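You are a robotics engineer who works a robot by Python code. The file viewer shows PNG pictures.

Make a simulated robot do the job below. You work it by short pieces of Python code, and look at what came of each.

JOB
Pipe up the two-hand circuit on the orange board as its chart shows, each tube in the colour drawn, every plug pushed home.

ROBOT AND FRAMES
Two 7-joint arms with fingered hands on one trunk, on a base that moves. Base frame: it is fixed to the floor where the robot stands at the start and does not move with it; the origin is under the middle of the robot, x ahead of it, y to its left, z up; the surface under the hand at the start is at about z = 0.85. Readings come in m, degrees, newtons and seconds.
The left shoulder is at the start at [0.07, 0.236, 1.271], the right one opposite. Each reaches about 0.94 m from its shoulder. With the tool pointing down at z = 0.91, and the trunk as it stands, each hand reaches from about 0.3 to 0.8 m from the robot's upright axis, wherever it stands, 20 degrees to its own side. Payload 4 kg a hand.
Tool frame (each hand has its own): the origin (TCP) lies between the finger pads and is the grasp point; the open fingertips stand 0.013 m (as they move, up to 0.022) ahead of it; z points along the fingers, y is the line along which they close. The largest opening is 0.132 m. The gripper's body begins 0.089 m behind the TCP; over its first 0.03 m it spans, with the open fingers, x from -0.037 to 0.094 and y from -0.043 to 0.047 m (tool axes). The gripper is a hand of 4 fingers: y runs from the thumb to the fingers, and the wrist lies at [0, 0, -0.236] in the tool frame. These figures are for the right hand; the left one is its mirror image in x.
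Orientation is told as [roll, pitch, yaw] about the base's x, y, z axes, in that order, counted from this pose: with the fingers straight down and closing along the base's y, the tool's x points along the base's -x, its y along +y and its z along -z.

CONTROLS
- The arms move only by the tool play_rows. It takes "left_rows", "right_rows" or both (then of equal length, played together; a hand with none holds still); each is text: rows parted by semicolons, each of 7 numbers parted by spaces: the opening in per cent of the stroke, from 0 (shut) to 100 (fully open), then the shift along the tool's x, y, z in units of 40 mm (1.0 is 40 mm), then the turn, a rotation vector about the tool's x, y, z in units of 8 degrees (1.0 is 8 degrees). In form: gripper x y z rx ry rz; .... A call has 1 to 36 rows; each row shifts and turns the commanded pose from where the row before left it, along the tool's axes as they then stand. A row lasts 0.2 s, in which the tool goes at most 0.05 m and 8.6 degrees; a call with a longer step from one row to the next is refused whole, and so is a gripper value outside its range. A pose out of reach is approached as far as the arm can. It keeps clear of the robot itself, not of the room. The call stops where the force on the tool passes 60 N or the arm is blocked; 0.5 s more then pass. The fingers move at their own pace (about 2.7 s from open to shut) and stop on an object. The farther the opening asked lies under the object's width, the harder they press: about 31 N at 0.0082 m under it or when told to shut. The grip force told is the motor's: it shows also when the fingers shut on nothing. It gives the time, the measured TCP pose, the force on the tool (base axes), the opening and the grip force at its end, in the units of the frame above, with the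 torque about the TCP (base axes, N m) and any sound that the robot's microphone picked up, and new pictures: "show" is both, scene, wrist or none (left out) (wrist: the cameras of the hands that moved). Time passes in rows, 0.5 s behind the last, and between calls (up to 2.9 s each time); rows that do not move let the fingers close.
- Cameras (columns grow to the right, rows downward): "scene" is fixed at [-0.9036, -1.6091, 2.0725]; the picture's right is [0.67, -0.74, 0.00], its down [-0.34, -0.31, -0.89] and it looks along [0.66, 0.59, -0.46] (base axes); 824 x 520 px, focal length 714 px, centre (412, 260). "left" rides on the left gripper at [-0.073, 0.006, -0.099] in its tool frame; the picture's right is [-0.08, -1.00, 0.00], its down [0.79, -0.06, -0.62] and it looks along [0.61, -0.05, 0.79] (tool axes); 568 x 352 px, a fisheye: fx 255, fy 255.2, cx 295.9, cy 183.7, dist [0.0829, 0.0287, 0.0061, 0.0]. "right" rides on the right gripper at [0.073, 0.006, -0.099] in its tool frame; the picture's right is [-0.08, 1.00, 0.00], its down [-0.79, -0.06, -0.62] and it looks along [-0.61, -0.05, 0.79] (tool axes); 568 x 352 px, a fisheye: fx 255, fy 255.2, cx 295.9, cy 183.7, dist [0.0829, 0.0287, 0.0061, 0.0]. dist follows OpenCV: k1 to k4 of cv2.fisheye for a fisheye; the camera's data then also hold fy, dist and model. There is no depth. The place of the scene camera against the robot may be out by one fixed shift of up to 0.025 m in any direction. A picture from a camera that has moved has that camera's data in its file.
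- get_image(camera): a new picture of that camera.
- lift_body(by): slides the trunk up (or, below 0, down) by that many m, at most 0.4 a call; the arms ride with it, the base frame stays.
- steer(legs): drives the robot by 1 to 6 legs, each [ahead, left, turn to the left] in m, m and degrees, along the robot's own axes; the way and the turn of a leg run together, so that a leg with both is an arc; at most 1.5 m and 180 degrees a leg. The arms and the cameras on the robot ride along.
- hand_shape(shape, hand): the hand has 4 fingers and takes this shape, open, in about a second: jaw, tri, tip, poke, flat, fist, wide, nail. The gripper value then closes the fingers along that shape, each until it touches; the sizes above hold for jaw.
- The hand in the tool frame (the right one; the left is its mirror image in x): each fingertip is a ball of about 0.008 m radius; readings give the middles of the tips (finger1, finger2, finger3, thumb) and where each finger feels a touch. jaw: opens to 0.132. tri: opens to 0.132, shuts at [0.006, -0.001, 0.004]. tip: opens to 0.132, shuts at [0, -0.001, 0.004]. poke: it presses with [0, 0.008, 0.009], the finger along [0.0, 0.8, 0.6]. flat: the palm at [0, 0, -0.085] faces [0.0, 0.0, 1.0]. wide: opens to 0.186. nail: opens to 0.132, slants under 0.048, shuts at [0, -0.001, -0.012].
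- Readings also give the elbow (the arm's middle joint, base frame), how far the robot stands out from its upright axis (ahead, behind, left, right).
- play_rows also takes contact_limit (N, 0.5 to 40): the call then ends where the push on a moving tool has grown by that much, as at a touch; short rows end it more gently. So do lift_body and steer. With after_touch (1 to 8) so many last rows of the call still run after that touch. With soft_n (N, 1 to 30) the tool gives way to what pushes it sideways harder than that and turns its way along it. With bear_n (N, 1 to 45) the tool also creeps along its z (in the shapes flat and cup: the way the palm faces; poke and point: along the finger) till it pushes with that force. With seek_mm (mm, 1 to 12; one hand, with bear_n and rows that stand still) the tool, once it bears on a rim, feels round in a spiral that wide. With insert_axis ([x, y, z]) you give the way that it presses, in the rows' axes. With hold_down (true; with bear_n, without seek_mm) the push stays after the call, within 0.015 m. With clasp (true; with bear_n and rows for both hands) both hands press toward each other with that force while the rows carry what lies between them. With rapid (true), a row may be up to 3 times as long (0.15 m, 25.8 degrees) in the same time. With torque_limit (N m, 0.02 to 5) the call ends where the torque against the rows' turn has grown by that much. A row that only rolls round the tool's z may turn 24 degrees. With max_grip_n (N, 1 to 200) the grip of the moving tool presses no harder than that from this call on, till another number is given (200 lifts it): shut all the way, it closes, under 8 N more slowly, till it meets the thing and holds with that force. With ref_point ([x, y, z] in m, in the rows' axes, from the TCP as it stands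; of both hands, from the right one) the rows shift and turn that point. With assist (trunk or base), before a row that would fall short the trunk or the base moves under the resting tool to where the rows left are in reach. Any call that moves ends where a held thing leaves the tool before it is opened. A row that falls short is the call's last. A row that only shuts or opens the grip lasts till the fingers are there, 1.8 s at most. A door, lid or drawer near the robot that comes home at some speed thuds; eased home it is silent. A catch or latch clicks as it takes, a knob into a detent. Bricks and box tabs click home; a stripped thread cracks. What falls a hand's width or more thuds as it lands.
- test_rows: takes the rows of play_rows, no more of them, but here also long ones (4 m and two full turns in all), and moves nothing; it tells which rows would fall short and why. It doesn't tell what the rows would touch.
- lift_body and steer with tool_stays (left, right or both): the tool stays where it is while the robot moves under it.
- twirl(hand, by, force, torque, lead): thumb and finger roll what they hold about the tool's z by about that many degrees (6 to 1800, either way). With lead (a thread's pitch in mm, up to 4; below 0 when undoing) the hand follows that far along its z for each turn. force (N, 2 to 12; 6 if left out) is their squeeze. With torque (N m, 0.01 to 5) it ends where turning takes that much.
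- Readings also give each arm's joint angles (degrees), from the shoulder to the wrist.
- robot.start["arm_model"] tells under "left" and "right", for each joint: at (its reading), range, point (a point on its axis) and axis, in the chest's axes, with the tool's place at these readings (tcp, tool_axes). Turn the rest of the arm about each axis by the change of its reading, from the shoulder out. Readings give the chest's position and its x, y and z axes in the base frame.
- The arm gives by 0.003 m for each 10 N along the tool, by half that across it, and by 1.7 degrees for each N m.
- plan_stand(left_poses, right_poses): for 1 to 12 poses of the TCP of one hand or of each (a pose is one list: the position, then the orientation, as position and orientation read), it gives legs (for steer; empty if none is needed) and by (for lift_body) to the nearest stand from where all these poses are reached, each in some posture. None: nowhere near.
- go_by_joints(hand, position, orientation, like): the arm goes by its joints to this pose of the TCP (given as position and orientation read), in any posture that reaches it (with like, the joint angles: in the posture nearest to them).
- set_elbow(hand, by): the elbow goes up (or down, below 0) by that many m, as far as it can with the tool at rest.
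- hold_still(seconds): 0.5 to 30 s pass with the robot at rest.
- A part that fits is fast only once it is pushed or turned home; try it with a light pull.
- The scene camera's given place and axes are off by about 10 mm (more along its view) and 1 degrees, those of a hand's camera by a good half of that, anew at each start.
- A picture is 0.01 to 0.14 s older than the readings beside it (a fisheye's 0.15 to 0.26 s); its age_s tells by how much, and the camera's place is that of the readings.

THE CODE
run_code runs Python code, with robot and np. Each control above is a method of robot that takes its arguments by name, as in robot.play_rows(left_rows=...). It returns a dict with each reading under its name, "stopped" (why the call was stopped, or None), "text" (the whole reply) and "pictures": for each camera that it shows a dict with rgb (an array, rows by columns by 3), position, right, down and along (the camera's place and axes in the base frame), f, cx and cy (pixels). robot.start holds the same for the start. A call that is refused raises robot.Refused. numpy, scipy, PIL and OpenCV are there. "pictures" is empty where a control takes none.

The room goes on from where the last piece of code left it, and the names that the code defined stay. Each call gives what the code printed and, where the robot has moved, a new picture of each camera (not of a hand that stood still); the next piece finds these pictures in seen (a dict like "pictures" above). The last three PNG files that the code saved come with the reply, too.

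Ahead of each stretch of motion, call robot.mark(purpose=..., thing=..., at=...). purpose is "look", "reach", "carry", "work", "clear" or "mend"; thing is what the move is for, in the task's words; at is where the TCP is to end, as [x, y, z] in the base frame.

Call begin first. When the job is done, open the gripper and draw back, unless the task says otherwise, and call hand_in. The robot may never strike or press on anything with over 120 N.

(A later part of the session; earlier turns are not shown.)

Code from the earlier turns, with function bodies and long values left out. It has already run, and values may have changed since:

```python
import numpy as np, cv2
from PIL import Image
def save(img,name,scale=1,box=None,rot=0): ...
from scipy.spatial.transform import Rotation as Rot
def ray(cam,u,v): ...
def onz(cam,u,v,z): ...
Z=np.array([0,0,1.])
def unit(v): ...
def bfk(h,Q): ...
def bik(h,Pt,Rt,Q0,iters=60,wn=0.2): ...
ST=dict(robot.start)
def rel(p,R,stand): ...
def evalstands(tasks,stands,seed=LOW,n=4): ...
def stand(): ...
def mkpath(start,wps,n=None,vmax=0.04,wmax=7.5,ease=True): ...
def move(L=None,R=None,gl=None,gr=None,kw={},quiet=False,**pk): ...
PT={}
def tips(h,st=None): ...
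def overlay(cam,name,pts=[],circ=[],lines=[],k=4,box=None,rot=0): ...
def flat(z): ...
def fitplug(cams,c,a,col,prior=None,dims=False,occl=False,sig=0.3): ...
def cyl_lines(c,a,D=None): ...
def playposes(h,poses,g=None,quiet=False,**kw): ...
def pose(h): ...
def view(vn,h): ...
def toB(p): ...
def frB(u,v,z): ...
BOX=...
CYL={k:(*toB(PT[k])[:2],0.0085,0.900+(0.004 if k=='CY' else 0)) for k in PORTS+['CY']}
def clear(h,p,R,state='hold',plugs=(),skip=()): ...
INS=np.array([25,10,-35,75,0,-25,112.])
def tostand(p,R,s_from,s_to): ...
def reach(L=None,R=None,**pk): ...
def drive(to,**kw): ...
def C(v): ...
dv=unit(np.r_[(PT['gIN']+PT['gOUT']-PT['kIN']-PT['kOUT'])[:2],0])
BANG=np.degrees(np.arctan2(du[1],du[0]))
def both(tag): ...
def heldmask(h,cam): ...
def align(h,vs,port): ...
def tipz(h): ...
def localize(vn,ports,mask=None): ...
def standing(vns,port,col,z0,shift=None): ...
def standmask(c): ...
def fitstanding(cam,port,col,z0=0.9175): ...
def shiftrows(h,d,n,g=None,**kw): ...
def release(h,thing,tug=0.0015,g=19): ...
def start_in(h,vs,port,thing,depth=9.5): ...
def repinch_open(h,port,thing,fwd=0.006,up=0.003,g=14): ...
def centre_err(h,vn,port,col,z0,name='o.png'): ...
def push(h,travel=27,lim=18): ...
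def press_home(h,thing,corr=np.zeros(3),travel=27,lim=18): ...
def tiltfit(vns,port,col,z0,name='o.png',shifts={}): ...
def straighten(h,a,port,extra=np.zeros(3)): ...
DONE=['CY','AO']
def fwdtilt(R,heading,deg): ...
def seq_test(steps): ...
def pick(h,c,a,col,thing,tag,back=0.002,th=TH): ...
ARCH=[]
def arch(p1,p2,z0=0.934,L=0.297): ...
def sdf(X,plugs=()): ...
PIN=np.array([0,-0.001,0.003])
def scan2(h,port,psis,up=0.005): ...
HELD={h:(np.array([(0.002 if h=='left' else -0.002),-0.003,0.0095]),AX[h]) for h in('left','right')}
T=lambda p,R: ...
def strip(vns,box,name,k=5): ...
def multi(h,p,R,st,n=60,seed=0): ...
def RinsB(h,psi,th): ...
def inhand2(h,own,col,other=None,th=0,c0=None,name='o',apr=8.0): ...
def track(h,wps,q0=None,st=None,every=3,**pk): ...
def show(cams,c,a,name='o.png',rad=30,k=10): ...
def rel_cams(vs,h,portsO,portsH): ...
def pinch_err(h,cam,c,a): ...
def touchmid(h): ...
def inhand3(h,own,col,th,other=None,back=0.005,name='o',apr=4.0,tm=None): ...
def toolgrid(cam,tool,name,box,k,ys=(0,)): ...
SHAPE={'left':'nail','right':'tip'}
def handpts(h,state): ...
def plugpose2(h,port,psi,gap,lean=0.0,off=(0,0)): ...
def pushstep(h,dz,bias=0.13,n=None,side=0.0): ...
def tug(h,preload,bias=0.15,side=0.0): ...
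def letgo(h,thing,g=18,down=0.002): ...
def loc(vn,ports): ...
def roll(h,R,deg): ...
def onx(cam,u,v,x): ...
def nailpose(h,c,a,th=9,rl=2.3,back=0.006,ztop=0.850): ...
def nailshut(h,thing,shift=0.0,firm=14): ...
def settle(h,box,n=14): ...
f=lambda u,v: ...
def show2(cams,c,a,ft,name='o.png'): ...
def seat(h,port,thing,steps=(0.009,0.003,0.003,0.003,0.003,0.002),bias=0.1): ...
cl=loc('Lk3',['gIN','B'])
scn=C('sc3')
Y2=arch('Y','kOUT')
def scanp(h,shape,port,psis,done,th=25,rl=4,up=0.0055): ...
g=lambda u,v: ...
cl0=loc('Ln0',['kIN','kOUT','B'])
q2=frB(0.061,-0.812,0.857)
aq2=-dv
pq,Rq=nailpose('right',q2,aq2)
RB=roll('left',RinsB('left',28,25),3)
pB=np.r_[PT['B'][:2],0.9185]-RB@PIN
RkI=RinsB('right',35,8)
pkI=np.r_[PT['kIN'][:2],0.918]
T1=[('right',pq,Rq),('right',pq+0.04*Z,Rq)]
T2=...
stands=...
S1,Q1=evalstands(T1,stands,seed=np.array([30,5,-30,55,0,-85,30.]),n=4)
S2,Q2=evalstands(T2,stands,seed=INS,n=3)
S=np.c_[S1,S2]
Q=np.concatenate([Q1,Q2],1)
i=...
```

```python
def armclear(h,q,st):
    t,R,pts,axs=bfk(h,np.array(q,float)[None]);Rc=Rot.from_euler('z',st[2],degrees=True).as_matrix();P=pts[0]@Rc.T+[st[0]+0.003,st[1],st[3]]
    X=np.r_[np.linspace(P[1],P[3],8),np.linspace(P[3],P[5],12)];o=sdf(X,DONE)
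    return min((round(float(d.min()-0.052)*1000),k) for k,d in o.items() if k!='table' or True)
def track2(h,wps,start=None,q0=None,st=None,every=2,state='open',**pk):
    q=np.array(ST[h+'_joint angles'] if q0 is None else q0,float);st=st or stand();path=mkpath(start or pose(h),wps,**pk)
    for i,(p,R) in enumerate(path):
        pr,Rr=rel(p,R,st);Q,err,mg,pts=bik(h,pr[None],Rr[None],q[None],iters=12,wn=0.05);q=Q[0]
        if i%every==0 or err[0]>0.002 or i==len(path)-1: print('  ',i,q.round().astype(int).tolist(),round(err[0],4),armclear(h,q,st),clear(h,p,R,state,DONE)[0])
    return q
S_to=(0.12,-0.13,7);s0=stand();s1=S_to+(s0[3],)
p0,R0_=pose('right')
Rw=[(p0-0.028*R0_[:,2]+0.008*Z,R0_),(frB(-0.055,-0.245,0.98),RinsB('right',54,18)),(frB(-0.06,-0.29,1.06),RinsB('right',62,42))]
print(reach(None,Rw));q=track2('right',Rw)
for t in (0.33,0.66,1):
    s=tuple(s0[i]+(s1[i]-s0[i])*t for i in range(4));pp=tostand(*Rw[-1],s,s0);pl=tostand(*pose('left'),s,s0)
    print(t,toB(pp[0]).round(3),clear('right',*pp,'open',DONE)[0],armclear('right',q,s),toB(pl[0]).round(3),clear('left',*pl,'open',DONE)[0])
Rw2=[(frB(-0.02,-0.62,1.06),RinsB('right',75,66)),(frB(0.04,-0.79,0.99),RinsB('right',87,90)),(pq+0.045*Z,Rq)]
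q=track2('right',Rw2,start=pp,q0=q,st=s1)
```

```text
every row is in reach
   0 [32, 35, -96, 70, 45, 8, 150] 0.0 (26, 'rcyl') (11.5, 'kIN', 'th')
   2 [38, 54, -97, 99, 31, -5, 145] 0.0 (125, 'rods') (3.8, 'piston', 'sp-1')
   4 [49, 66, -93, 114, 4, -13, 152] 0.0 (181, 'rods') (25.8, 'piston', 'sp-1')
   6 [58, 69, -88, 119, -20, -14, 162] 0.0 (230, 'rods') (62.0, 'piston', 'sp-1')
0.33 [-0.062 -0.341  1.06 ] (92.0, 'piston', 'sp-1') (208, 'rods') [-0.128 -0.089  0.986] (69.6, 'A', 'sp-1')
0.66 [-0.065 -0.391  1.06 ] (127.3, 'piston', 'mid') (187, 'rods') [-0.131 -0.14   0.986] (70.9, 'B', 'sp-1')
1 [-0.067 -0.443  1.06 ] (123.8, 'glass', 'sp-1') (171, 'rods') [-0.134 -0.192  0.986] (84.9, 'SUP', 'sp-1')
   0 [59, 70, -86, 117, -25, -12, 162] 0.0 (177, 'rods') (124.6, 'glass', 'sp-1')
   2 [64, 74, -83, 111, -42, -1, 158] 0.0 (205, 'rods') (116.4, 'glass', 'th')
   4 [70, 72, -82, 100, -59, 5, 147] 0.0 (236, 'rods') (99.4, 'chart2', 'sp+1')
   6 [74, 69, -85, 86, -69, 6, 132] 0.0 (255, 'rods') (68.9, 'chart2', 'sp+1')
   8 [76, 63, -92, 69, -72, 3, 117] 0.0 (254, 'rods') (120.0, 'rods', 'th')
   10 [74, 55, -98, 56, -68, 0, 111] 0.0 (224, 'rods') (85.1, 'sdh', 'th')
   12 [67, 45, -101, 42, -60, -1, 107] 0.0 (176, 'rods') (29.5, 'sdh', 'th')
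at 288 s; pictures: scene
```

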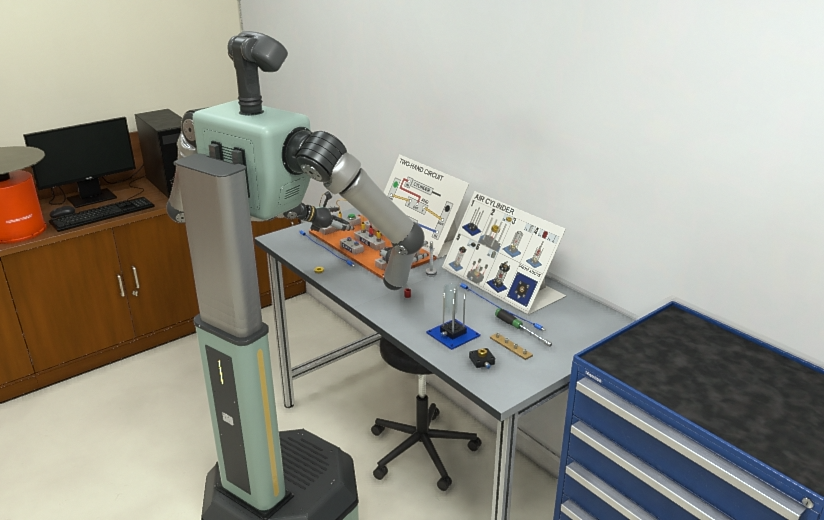

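```python
S_to=(0.135,-0.15,6);s1=S_to+(s0[3],)
Rw=[(p0-0.024*R0_[:,2]+0.010*Z,R0_),(frB(-0.06,-0.21,0.985),RinsB('right',47,20)),(frB(-0.08,-0.245,1.06),RinsB('right',55,40))]
print(reach(None,Rw));q=track2('right',Rw,every=1)
for t in (0.33,0.66,1):
    s=tuple(s0[i]+(s1[i]-s0[i])*t for i in range(4));pp=tostand(*Rw[-1],s,s0);pl=tostand(*pose('left'),s,s0)
    print(t,toB(pp[0]).round(3),clear('right',*pp,'open',DONE)[0],armclear('right',q,s),toB(pl[0]).round(3),clear('left',*pl,'open',DONE)[0])
Rw2=[(frB(-0.025,-0.62,1.06),RinsB('right',72,66)),(frB(0.04,-0.79,0.99),RinsB('right',87,90)),(pq+0.045*Z,Rq),(pq,Rq)]
q=track2('right',Rw2,start=pp,q0=q,st=s1)
Rw3=[(frB(0.055,-0.78,0.93),RinsB('right',88,88)),(frB(0.03,-0.66,1.05),RinsB('right',78,55)),(frB(0.0,-0.54,1.13),RinsB('right',68,32)),(frB(-0.08,-0.42,1.17),RinsB('right',58,26)),(frB(-0.14,-0.25,1.18),RinsB('right',50,24))]
q=track2('right',Rw3,start=(pq,Rq),q0=q,st=s1,state='hold')
```

```text
every row is in reach
   0 [32, 35, -96, 70, 45, 8, 150] 0.0 (26, 'rcyl') (12.8, 'kIN', 'th')
   1 [33, 42, -96, 86, 41, -2, 145] 0.0 (75, 'rcyl') (27.7, 'piston', 'sp-1')
   2 [35, 48, -95, 100, 35, -15, 141] 0.0 (135, 'rcyl') (30.7, 'piston', 'sp-1')
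   3 [39, 53, -93, 110, 25, -24, 143] 0.0 (167, 'rods') (34.7, 'piston', 'sp-1')
   4 [43, 58, -90, 117, 11, -29, 149] 0.0 (194, 'rods') (42.6, 'piston', 'sp-1')
   5 [49, 62, -87, 122, -6, -31, 159] 0.0 (221, 'rods') (57.2, 'piston', 'sp-1')
   6 [51, 63, -84, 123, -16, -30, 165] 0.0 (234, 'rods') (65.3, 'piston', 'sp-1')
0.33 [-0.076 -0.304  1.06 ] (79.7, 'piston', 'sp-1') (212, 'rods') [-0.121 -0.097  0.986] (67.8, 'A', 'sp-1')
0.66 [-0.073 -0.364  1.06 ] (120.1, 'piston', 'mid') (192, 'rods') [-0.116 -0.157  0.986] (68.4, 'B', 'sp-1')
1 [-0.069 -0.425  1.06 ] (120.6, 'glass', 'sp-1') (171, 'rods') [-0.112 -0.218  0.986] (78.1, 'yel2', 'sp+1')
   0 [51, 65, -82, 123, -21, -27, 166] 0.0 (174, 'rods') (119.6, 'glass', 'sp-1')
   2 [56, 71, -77, 118, -39, -13, 165] 0.0 (197, 'rods') (117.7, 'glass', 'th')
   4 [62, 72, -75, 109, -55, -2, 157] 0.0 (225, 'rods') (108.9, 'rods', 'th')
   6 [67, 71, -77, 97, -68, 1, 143] 0.0 (241, 'chart2') (85.0, 'chart2', 'sp+1')
   8 [71, 66, -83, 81, -73, 0, 127] 0.0 (255, 'rods') (44.8, 'chart2', 'sp+1')
   10 [72, 58, -90, 66, -73, -3, 115] 0.0 (242, 'rods') (108.7, 'sdh', 'th')
   12 [67, 49, -95, 52, -64, -6, 110] 0.0 (190, 'rods') (39.6, 'sdh', 'th')
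   14 [61, 41, -96, 38, -58, -4, 106] 0.0 (149, 'rods') (-11.3, 'sds', 'th')
   0 [63, 44, -94, 44, -60, -4, 107] 0.0 (165, 'rods') (7.0, 'table', 'sp+1')
   2 [67, 54, -88, 57, -67, 2, 110] 0.0 (216, 'rods') (63.9, 'sdh', 'th')
   4 [66, 63, -81, 71, -65, 10, 119] 0.0 (239, 'rods') (21.2, 'chart2', 'sp+1')
   6 [61, 69, -74, 83, -57, 17, 129] 0.0 (241, 'rods') (50.2, 'chart2', 'sp-1')
   8 [53, 75, -68, 98, -42, 18, 143] 0.0 (232, 'rods') (83.6, 'chart2', 'sp-1')
   10 [45, 78, -65, 110, -23, 13, 154] 0.0 (213, 'rods') (117.3, 'chart2', 'sp-1')
   12 [41, 77, -64, 123, -16, -4, 159] 0.0 (218, 'rods') (166.1, 'chart2', 'sp-1')
   14 [38, 70, -64, 133, -11, -24, 159] 0.0 (226, 'rods') (206.1, 'rods', 'box')
   16 [36, 56, -65, 136, -9, -43, 155] 0.0 (227, 'rods') (189.5, 'piston', 'sp-1')
   18 [32, 37, -68, 132, 5, -58, 137] 0.0 (171, 'rods') (191.7, 'piston', 'sp-1')
   19 [32, 33, -70, 130, 12, -60, 129] 0.0 (152, 'rods') (195.5, 'piston', 'sp-1')
at 288 s; pictures: scene
```

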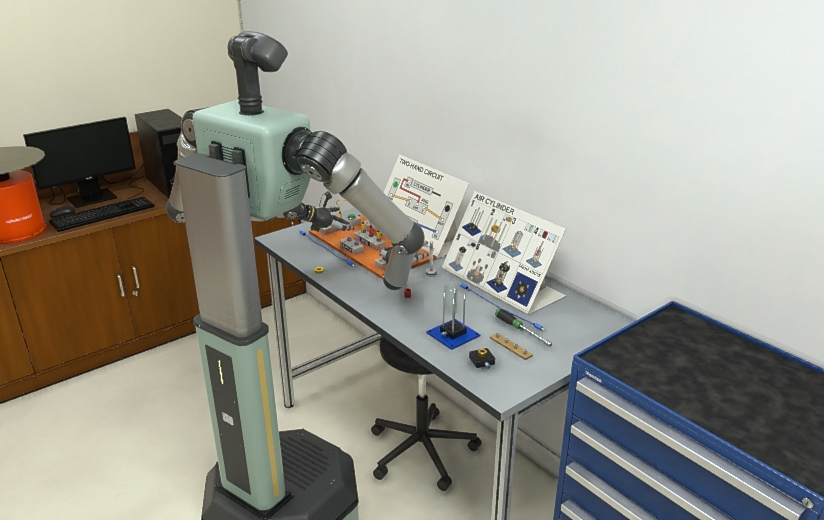

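```python
Lwait=(frB(-0.19,-0.11,0.985),roll('left',RinsB('left',12,27),3))
Lw=[tostand(*Lwait,s0,S_to)]
print(reach(Lw,Rw));track2('left',Lw)
robot.mark(purpose='clear',thing='yellow plug in black OUT',at=Rw[-1][0].tolist())
r=move(Lw,Rw,gl=24,gr=17,n=9)
robot.mark(purpose='reach',thing='plug of the far blue tube',at=(pq+0.05*Z).tolist())
r=drive(S_to)
Rw2=[(frB(-0.03,-0.62,1.06),RinsB('right',72,66)),(frB(0.03,-0.79,1.0),RinsB('right',86,88)),(pq+0.06*Z,Rq)]
print(reach(None,Rw2));q=track2('right',Rw2)
```

```text
every row is in reach
   0 [-8, 32, -34, 112, 4, -28, 114] 0.0 (193, 'table') (51.5, 'yelarch', 'sp+1')
   2 [-17, 32, -32, 117, 20, -30, 107] 0.0 (192, 'table') (100.5, 'SUP', 'th')
   4 [-22, 31, -30, 119, 30, -29, 103] 0.0 (190, 'table') (115.1, 'SUP', 'th')
t 290.4 stopped None
  left [0.6102, 0.292, 0.9849] [6.6, -62.9, -2.1] F [0.1, 0.3, 0.0] T [-0.01, 0.07, -0.01] w 0.0331 g 0.0 q [-22, 31, -30, 119, 30, -29, 102]
  right [0.6852, -0.0405, 1.0587] [-0.2, 50.0, -134.3] F [-0.2, -0.1, 0.3] T [0.02, 0.01, 0.02] w 0.0236 g 0.0 q [61, 64, -96, 124, -11, -30, 166]
   {"left joints allow a turn about the tool's z of": [290.0, -90.0], "right joints allow a turn about the tool's z of": [0.0, -350.0]}
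   err left [-2.   1.7 -0.1] mm 0.1 deg
   err right [-1.2 -1.7 -1.3] mm 0.1 deg
leg [-0.036 -0.169 -0.8  ]
t 292.4 stopped None
  left [0.5962, 0.1129, 0.9861] [6.6, -63.0, -3.1] F [-0.6, -0.3, -0.2] T [0.0, 0.05, 0.03] w 0.0331 g 0.1 q [-22, 31, -30, 119, 31, -29, 102]
  right [0.6658, -0.2189, 1.0593] [-0.3, 50.1, -135.3] F [-0.8, -1.0, 0.1] T [0.02, -0.03, -0.02] w 0.0236 g 0.0 q [61, 64, -96, 124, -11, -30, 166]
(0.1325, -0.1501, 6.0, 1.444)
every row is in reach
   0 [61, 65, -94, 123, -17, -26, 168] 0.0 (173, 'rods') (117.4, 'glass', 'sp-1')
   2 [66, 72, -89, 119, -35, -12, 167] 0.0 (196, 'rods') (117.8, 'glass', 'th')
   4 [70, 73, -86, 110, -51, -1, 159] 0.0 (222, 'rods') (108.1, 'rods', 'th')
   6 [74, 72, -87, 100, -64, 3, 146] 0.0 (245, 'rods') (89.4, 'rods', 'th')
   8 [77, 69, -90, 85, -70, 3, 130] 0.0 (255, 'rods') (58.5, 'chart2', 'sp+1')
   10 [77, 61, -96, 71, -71, 1, 119] 0.0 (248, 'rods') (122.5, 'sdh', 'th')
   12 [72, 52, -101, 58, -64, -4, 114] 0.0 (204, 'rods') (59.4, 'sdh', 'th')
   13 [70, 48, -101, 53, -62, -5, 113] 0.0 (189, 'rods') (41.0, 'sdh', 'th')
at 292 s; pictures: scene, right, left
```

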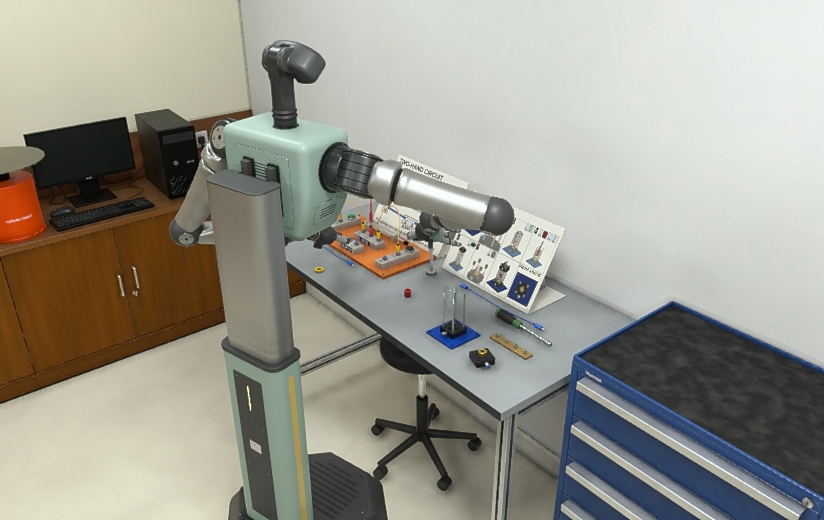

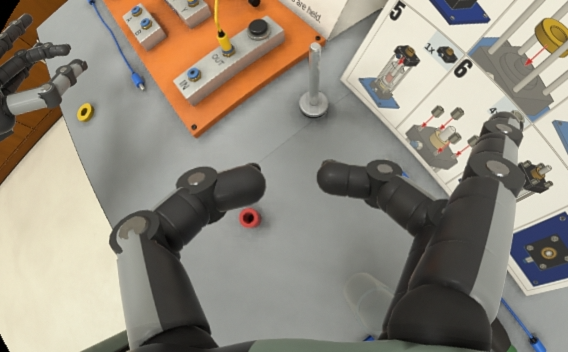

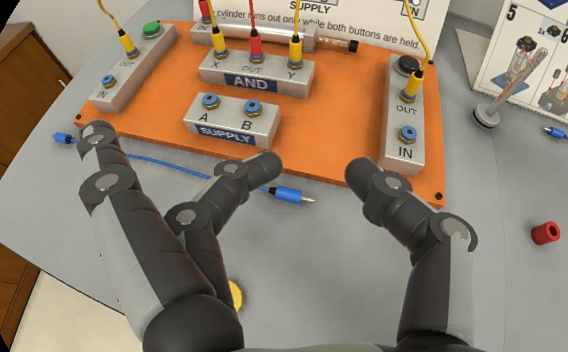

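```python
r=move(None,Rw2,gr=17,n=16)
view('Rq0','right');view('Rq0','right');cr=C('Rq0')
c_,a_,D,sd=fitplug([cr],q2,aq2,'blue',prior=flat(0.857),occl=True);print(toB(c_),np.degrees(np.arctan2(a_[1],a_[0]))-BANG)
overlay(cr,'o.png',[],[],cyl_lines(c_,a_)+[[frB(0.017,v,0.861) for v in np.linspace(-0.68,-0.9,8)]],k=2.5 and 3)
```

```text
t 296.1 stopped None
  right [0.741, -0.6199, 0.9081] [2.4, -9.2, -99.4] F [0.1, -0.3, 0.9] T [0.01, -0.01, 0.0] w 0.0236 g 0.1 q [74, 48, -109, 55, -60, -1, 116]
   {"right joints allow a turn about the tool's z of": [70.0, -300.0]}
   err right [ 1.7 -2.7  0.4] mm 0.2 deg
[ 0.0625 -0.8145  0.857 ] -89.34119546146135
at 296 s; pictures: scene, right, o.png
```

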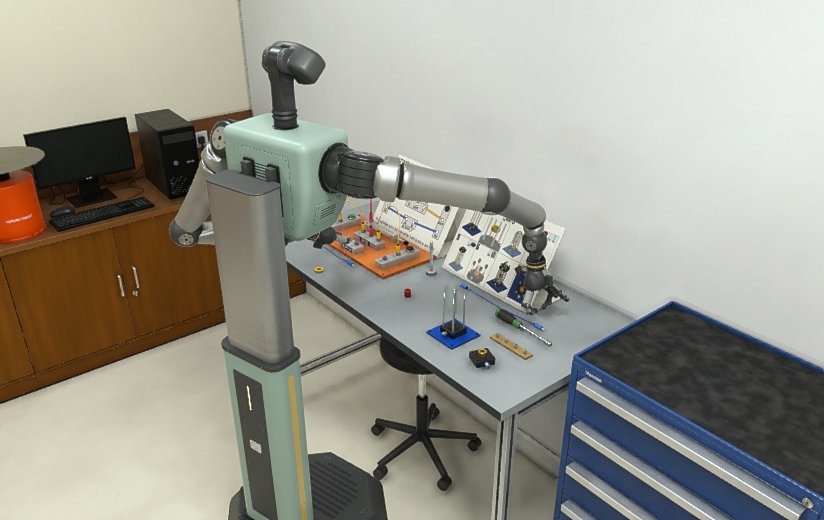

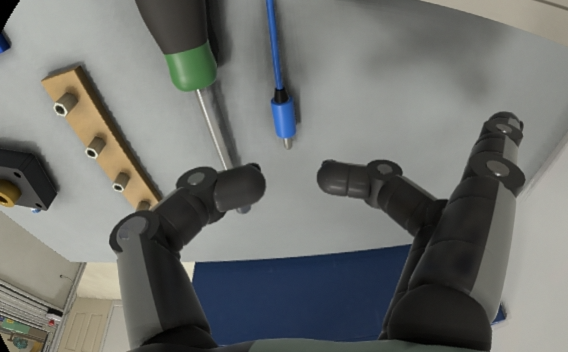

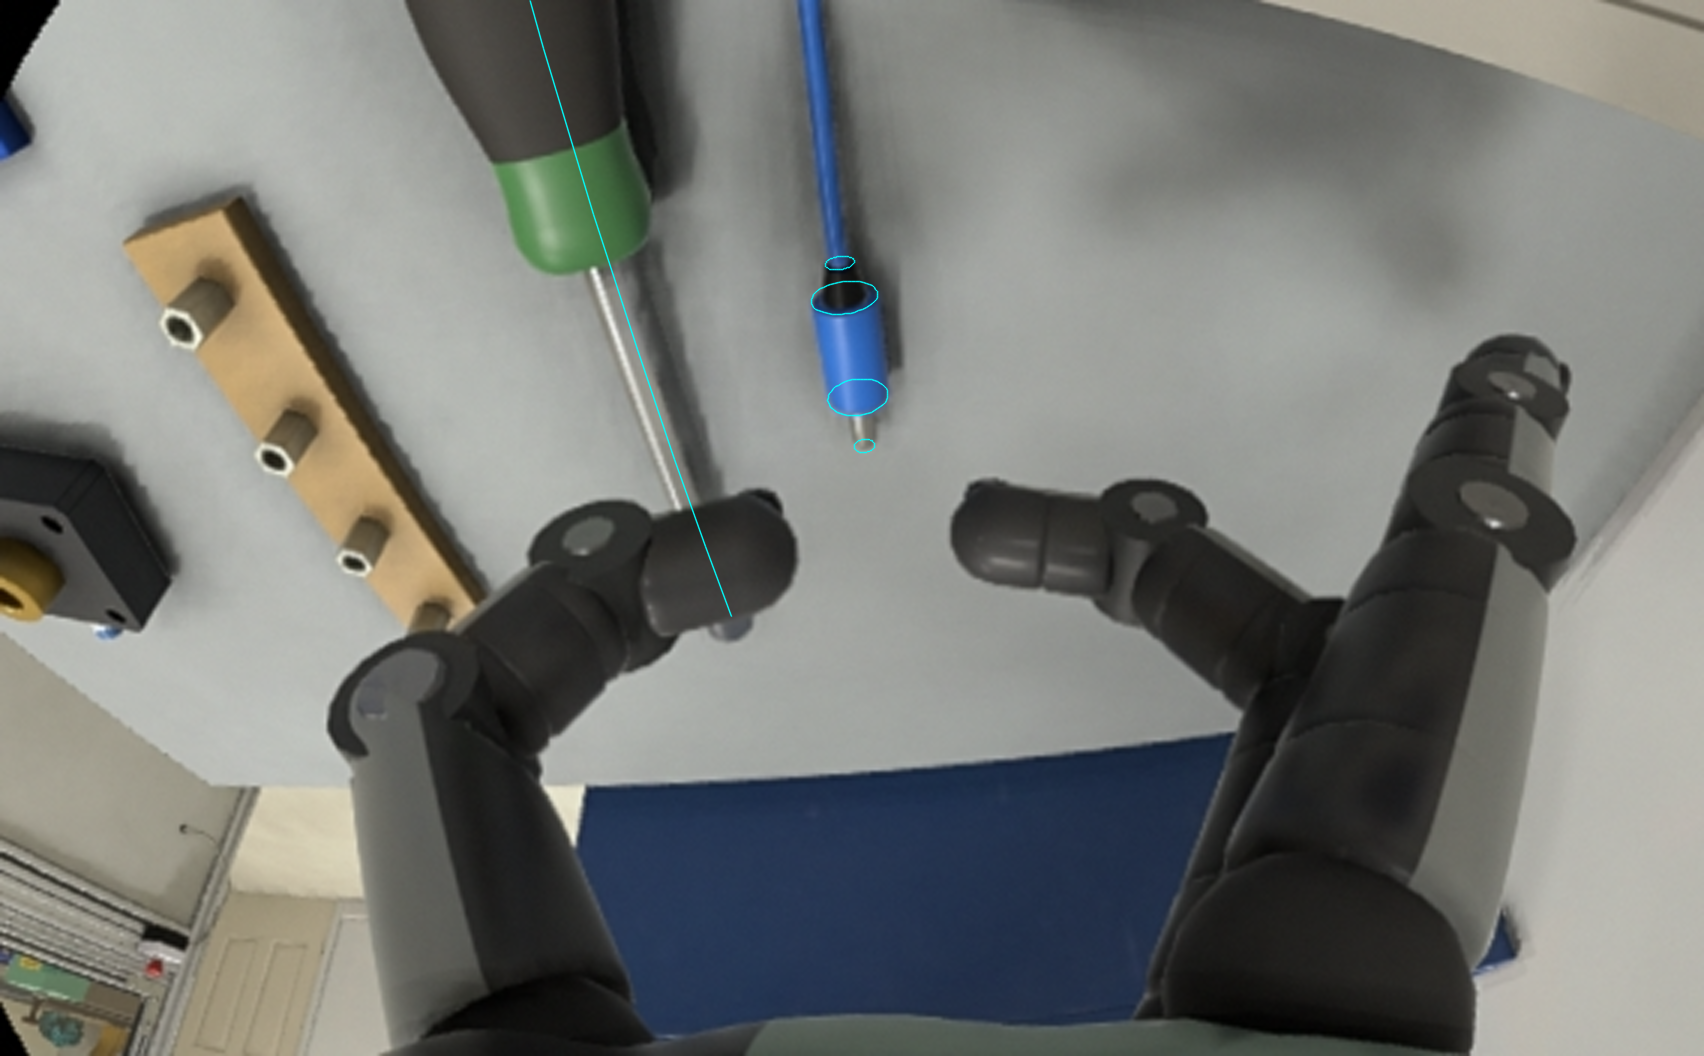

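```python
scn=view('sc4','scene');save(scn['rgb'],'o.png',16,box=(505,310,560,352))
h3=lambda u,v:((u+.5)/3-.5,(v+.5)/3-.5)
for z in (0.858,0.861,0.864,0.867):
    print(z,toB(onz(cr,*h3(597,275),z)).round(4),toB(onz(cr,*h3(678,500),z)).round(4))
a1_=np.array(ray(cr,*h3(514,225))[1]);a2_=np.array(ray(cr,*h3(652,200))[1]);ang=np.arccos(a1_@a2_/np.linalg.norm(a1_)/np.linalg.norm(a2_))
pc=onz(cr,*h3(583,212),0.864);print('collar dia',2*np.sin(ang/2)*np.linalg.norm(pc-cr['position']),toB(pc))
a1_=np.array(ray(cr,*h3(405,5))[1]);a2_=np.array(ray(cr,*h3(620,0))[1]);ang=np.arccos(a1_@a2_/np.linalg.norm(a1_)/np.linalg.norm(a2_))
pc=onz(cr,*h3(515,2),0.865);print('handle dia',2*np.sin(ang/2)*np.linalg.norm(pc-cr['position']),toB(pc))
```

```text
0.858 [ 0.0127 -0.7885  0.858 ] [ 0.0132 -0.8536  0.858 ]
0.861 [ 0.0139 -0.7871  0.861 ] [ 0.0144 -0.8508  0.861 ]
0.864 [ 0.015  -0.7857  0.864 ] [ 0.0155 -0.848   0.864 ]
0.867 [ 0.0162 -0.7843  0.867 ] [ 0.0167 -0.8453  0.867 ]
collar dia 0.025941247941268546 [ 0.0163 -0.7725  0.864 ]
handle dia 0.03385693377003749 [ 0.016  -0.7341  0.865 ]
at 296 s; pictures: o.png
```

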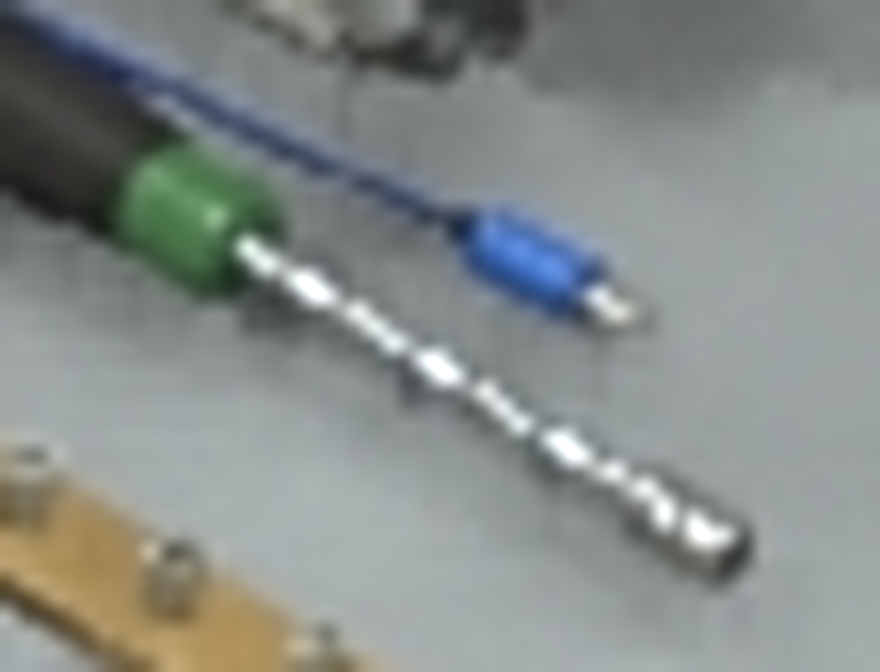

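```python
tcp,Rg=nailpose('right',c_,a_);yv=unit(np.r_[Rg[:2,1],0])
robot.mark(purpose='reach',thing='plug of the far blue tube',at=tcp.tolist())
r=move(None,[(tcp+0.024*Z+0.002*yv,Rg)],gr=17,n=3)
view('Rq1','right');view('Rq1','right');cr=C('Rq1')
c_,a_,D,sd=fitplug([cr],c_,a_,'blue',prior=flat(0.857),occl=True);tcp,Rg=nailpose('right',c_,a_);print(toB(c_),cr['ft'][[1,3]])
r=playposes('right',[(tcp+dz*Z+o*yv,Rg) for dz,o in ((0.014,0.0025),(0.008,0.003),(0.0045,0.005),(0.002,0.0065),(0.0005,0.007),(-0.001,0.007),(-0.0025,0.007),(-0.004,0.007))],contact_limit=3.5)
view('Rq2','right');overlay(C('Rq2'),'o.png',[],[(t,0.008) for t in tips('right')],box=(90,70,440,260),k=4)
```

```text
t 297.1 stopped None
  right [0.7418, -0.6194, 0.8695] [2.6, -8.8, -98.8] F [0.8, -0.3, 0.2] T [-0.01, 0.0, 0.0] w 0.0236 g 0.1 q [69, 45, -109, 48, -56, 1, 114]
   {"right joints allow a turn about the tool's z of": [330.0, -300.0]}
   err right [-0.5  0.8 -2.2] mm 0.3 deg
[ 0.0615 -0.8135  0.857 ] [[ 0.0002  0.0191 -0.0114]
 [-0.0006 -0.0213 -0.013 ]]
t 299.5 stopped stopped in row 8 (right hand): the force on the tool changed by as much as was asked; the commanded pose now lies on the row's line, as far along as the tool got
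  right [0.744, -0.6186, 0.8488] [2.2, -9.0, -98.4] F [-0.8, -0.1, 2.3] T [0.01, 0.02, 0.0] w 0.0237 g 0.0 q [66, 40, -110, 40, -54, 4, 112]
   {'right_touch': [None, None, None, [0.0058, -0.0159, -0.0033]], "right joints allow a turn about the tool's z of": [330.0, -300.0], 'stopped in row 8 (right hand)': "the force on the tool changed by as much as was asked; the commanded pose now lies on the row's line, as far along as the tool got"}
at 299 s; pictures: scene, right, o.png
```

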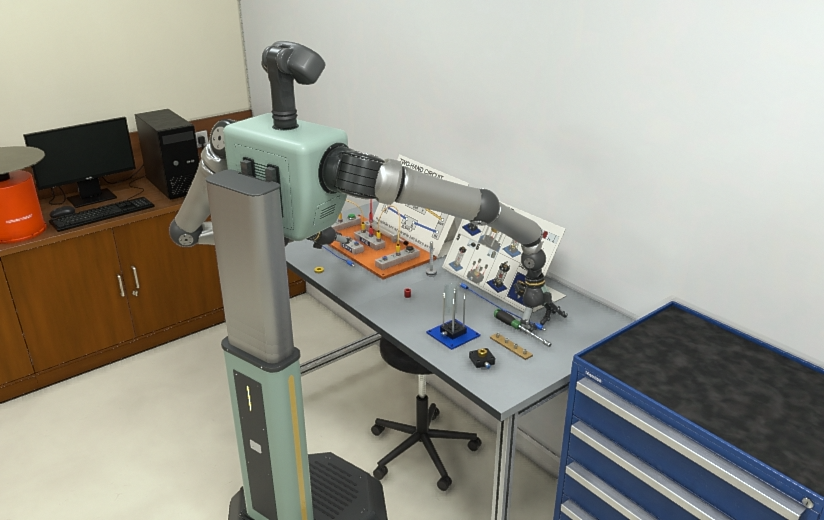

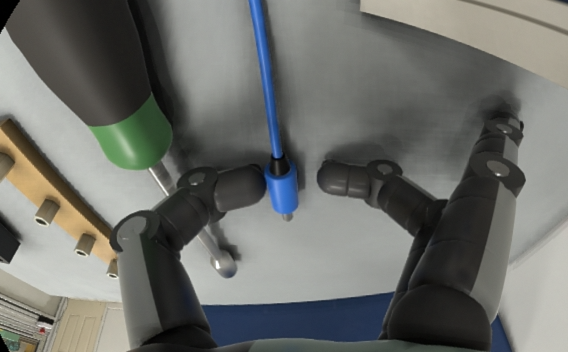

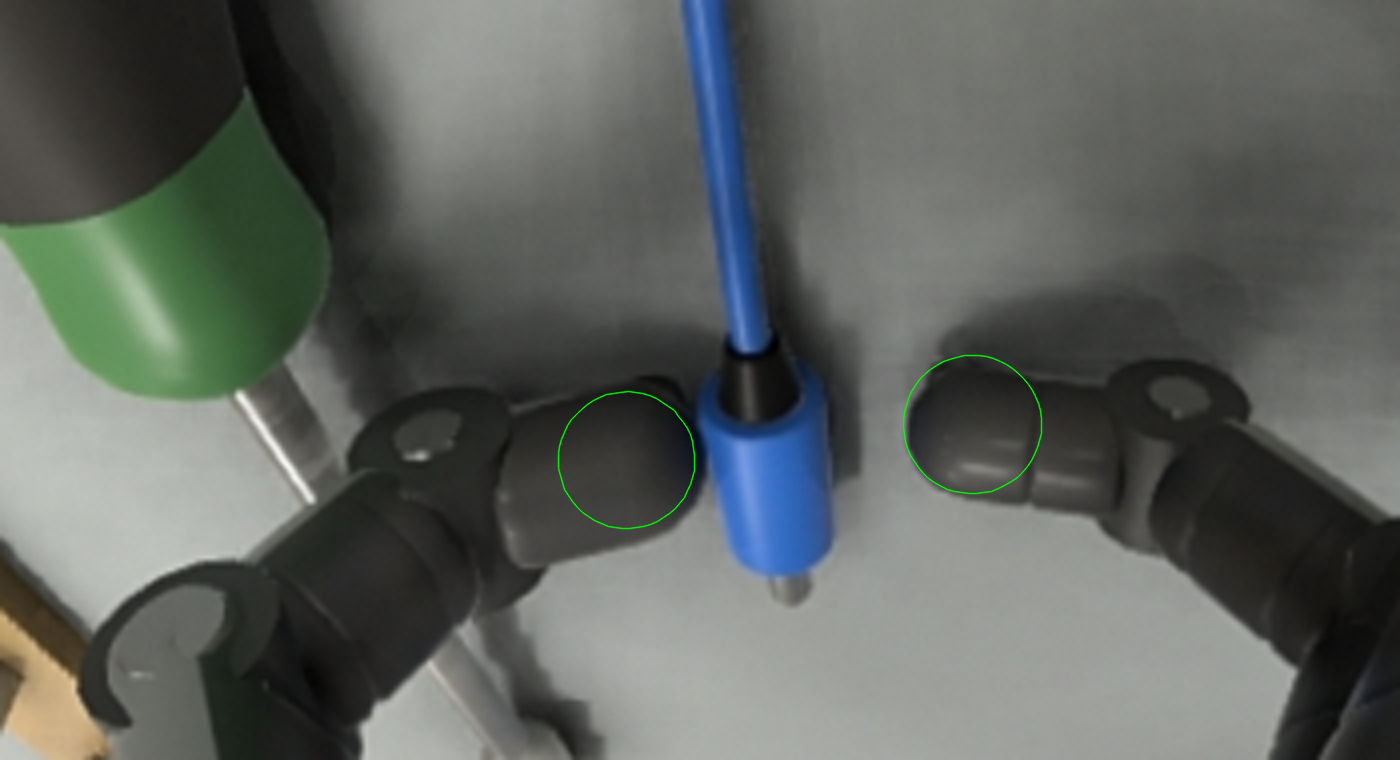

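```python
if nailshut('right','blue tube for SUPPLY B and black IN',shift=0.0):
    view('Rq3','right');HELD['right']=inhand3('right','Rq3','blue',9,back=0.006,apr=6)
```

```text
t 301.6 stopped None
  right [0.747, -0.6176, 0.8484] [2.9, -9.1, -98.4] F [1.4, -0.5, 4.1] T [0.04, -0.44, 0.05] w 0.0099 g 4.7 q [66, 41, -109, 41, -53, 3, 112]
   {'left_mean force': [-0.32, 0.29, -0.46], 'right_mean force': [1.3, -0.1, 3.98], 'right_touch': [[0.024, 0.0957, -0.0013], [0.0002, 0.0056, -0.0105], [-0.0222, 0.0881, 0.0058], [-0.0004, -0.0087, -0.0109]], "right joints allow a turn about the tool's z of": [330.0, -300.0]}
[None, [-0.0003, 0.0044, -0.0101], None, [-0.0008, -0.0087, -0.0111]] [[0.0228, 0.0906, -0.0029], [-0.0002, 0.0109, -0.0106], [-0.0233, 0.0869, 0.0001], [-0.0004, -0.016, -0.0136]]
t 304.4 stopped None
  right [0.7446, -0.6193, 0.8788] [2.2, -9.0, -98.5] F [1.1, -0.6, 0.5] T [0.0, -0.02, 0.02] w 0.0074 g 14.3 q [70, 45, -108, 48, -57, 0, 113]
   {'right_touch': [None, [-0.0003, 0.0059, -0.0116], None, [-0.0004, -0.0085, -0.0109]], "right joints allow a turn about the tool's z of": [330.0, -300.0]}
[[0.0225, 0.0787, 0.0035], [-0.0002, 0.0109, -0.0106], [-0.023, 0.0836, 0.0014], [0.0, -0.0133, -0.0135]]
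right c [ -5.3  -1.7 -10.3] below pinch 5.0 pitch 10.2 side -0.2 tip [-32.8  -1.8  -5.3]
at 304 s; pictures: scene, right, o.png
```

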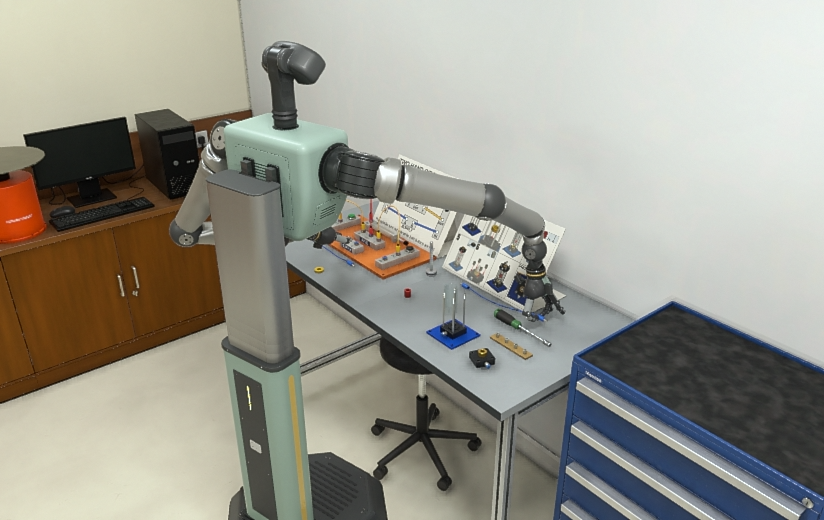

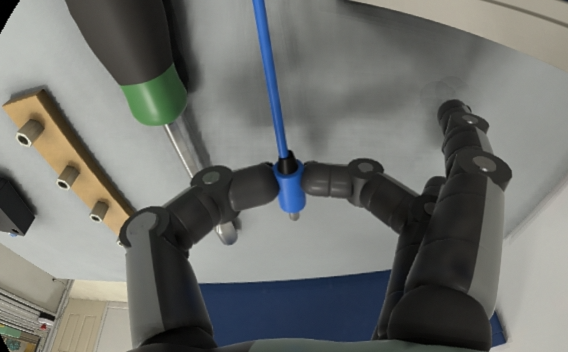

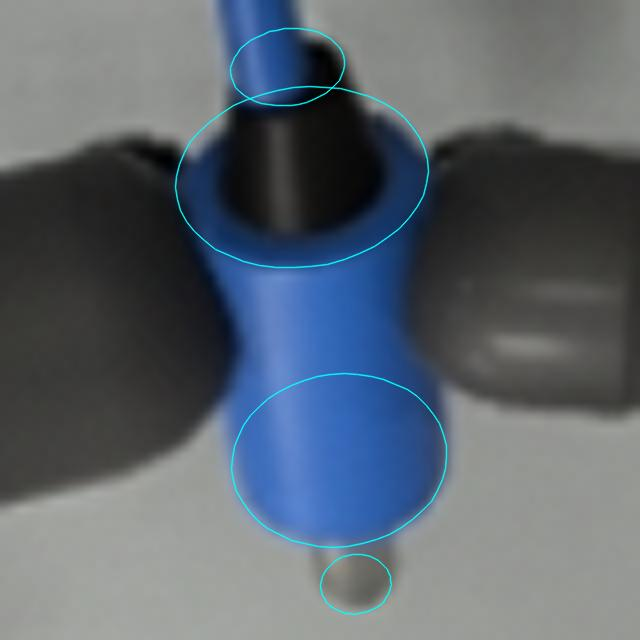

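```python
Rw=[(frB(0.04,-0.80,0.94),RinsB('right',87,85)),(frB(0.008,-0.705,1.03),RinsB('right',78,56)),(frB(0.0,-0.575,1.108),RinsB('right',70,31))]
print(reach(None,Rw));q=track2('right',Rw,state='hold',every=1)
```

```text
every row is in reach
   0 [70, 48, -105, 51, -59, 2, 112] 0.0 (187, 'rods') (32.5, 'sdh', 'th')
   1 [72, 55, -101, 59, -61, 5, 113] 0.0 (209, 'rods') (56.6, 'sdh', 'th')
   2 [73, 61, -98, 64, -62, 10, 114] 0.0 (227, 'rods') (79.4, 'sdh', 'th')
   3 [72, 66, -94, 71, -60, 13, 117] 0.0 (234, 'rods') (99.6, 'sdh', 'mid')
   4 [70, 70, -91, 77, -57, 17, 122] 0.0 (236, 'rods') (46.3, 'chart2', 'sp+1')
   5 [67, 74, -87, 83, -53, 20, 127] 0.0 (233, 'rods') (62.4, 'chart2', 'sp+1')
   6 [64, 77, -85, 89, -46, 23, 132] 0.0 (229, 'rods') (72.5, 'chart2', 'sp-1')
   7 [61, 79, -83, 94, -39, 24, 138] 0.0 (222, 'rods') (84.5, 'chart2', 'sp-1')
   8 [58, 81, -81, 99, -30, 23, 144] 0.0 (212, 'rods') (95.1, 'chart2', 'sp-1')
   9 [55, 81, -80, 103, -21, 22, 149] 0.0 (200, 'rods') (104.3, 'chart2', 'sp-1')
   10 [53, 80, -79, 105, -17, 21, 151] 0.0 (194, 'rods') (108.3, 'chart2', 'sp-1')
at 304 s; pictures: scene
```

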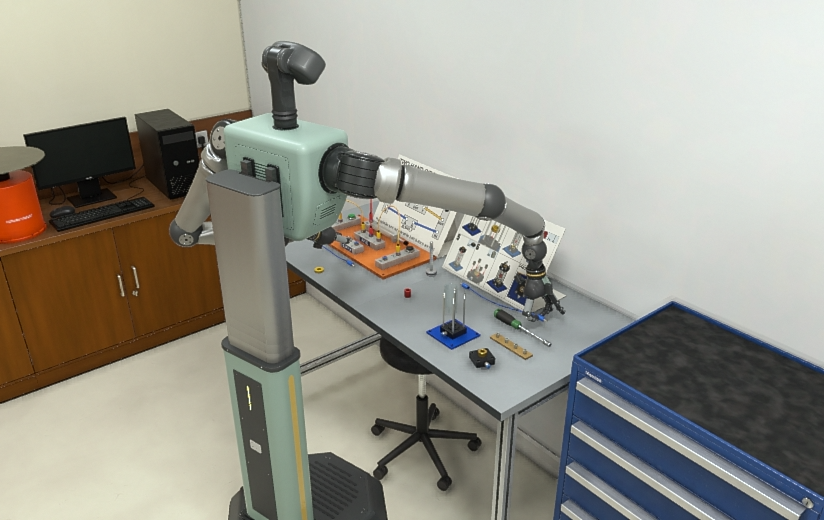

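```python
robot.mark(purpose='carry',thing='blue tube, lifted so that its other plug hangs',at=Rw[-1][0].tolist())
r=move(None,Rw,gr=0,n=20)
vs=both('q4')
Image.fromarray(C(vs['right'])['rgb']).resize((1420,880),Image.LANCZOS).save('r.png')
scn=view('sc5','scene');save(scn['rgb'],'sc.png',5,box=(340,170,580,380))
```

```text
t 308.8 stopped None
  right [0.714, -0.3781, 1.1049] [-0.2, 59.0, -119.2] F [-0.3, -0.4, -0.4] T [0.0, 0.03, 0.0] w 0.0074 g 14.2 q [57, 81, -84, 105, -15, 21, 151]
   {'right_touch': [None, [-0.0005, 0.0055, -0.0107], None, [0.0, -0.008, -0.0109]], "right joints allow a turn about the tool's z of": [20.0, -320.0]}
   err right [ 0.7 -0.8 -3.1] mm 0.1 deg
at 310 s; pictures: scene, right, r.png, sc.png
```

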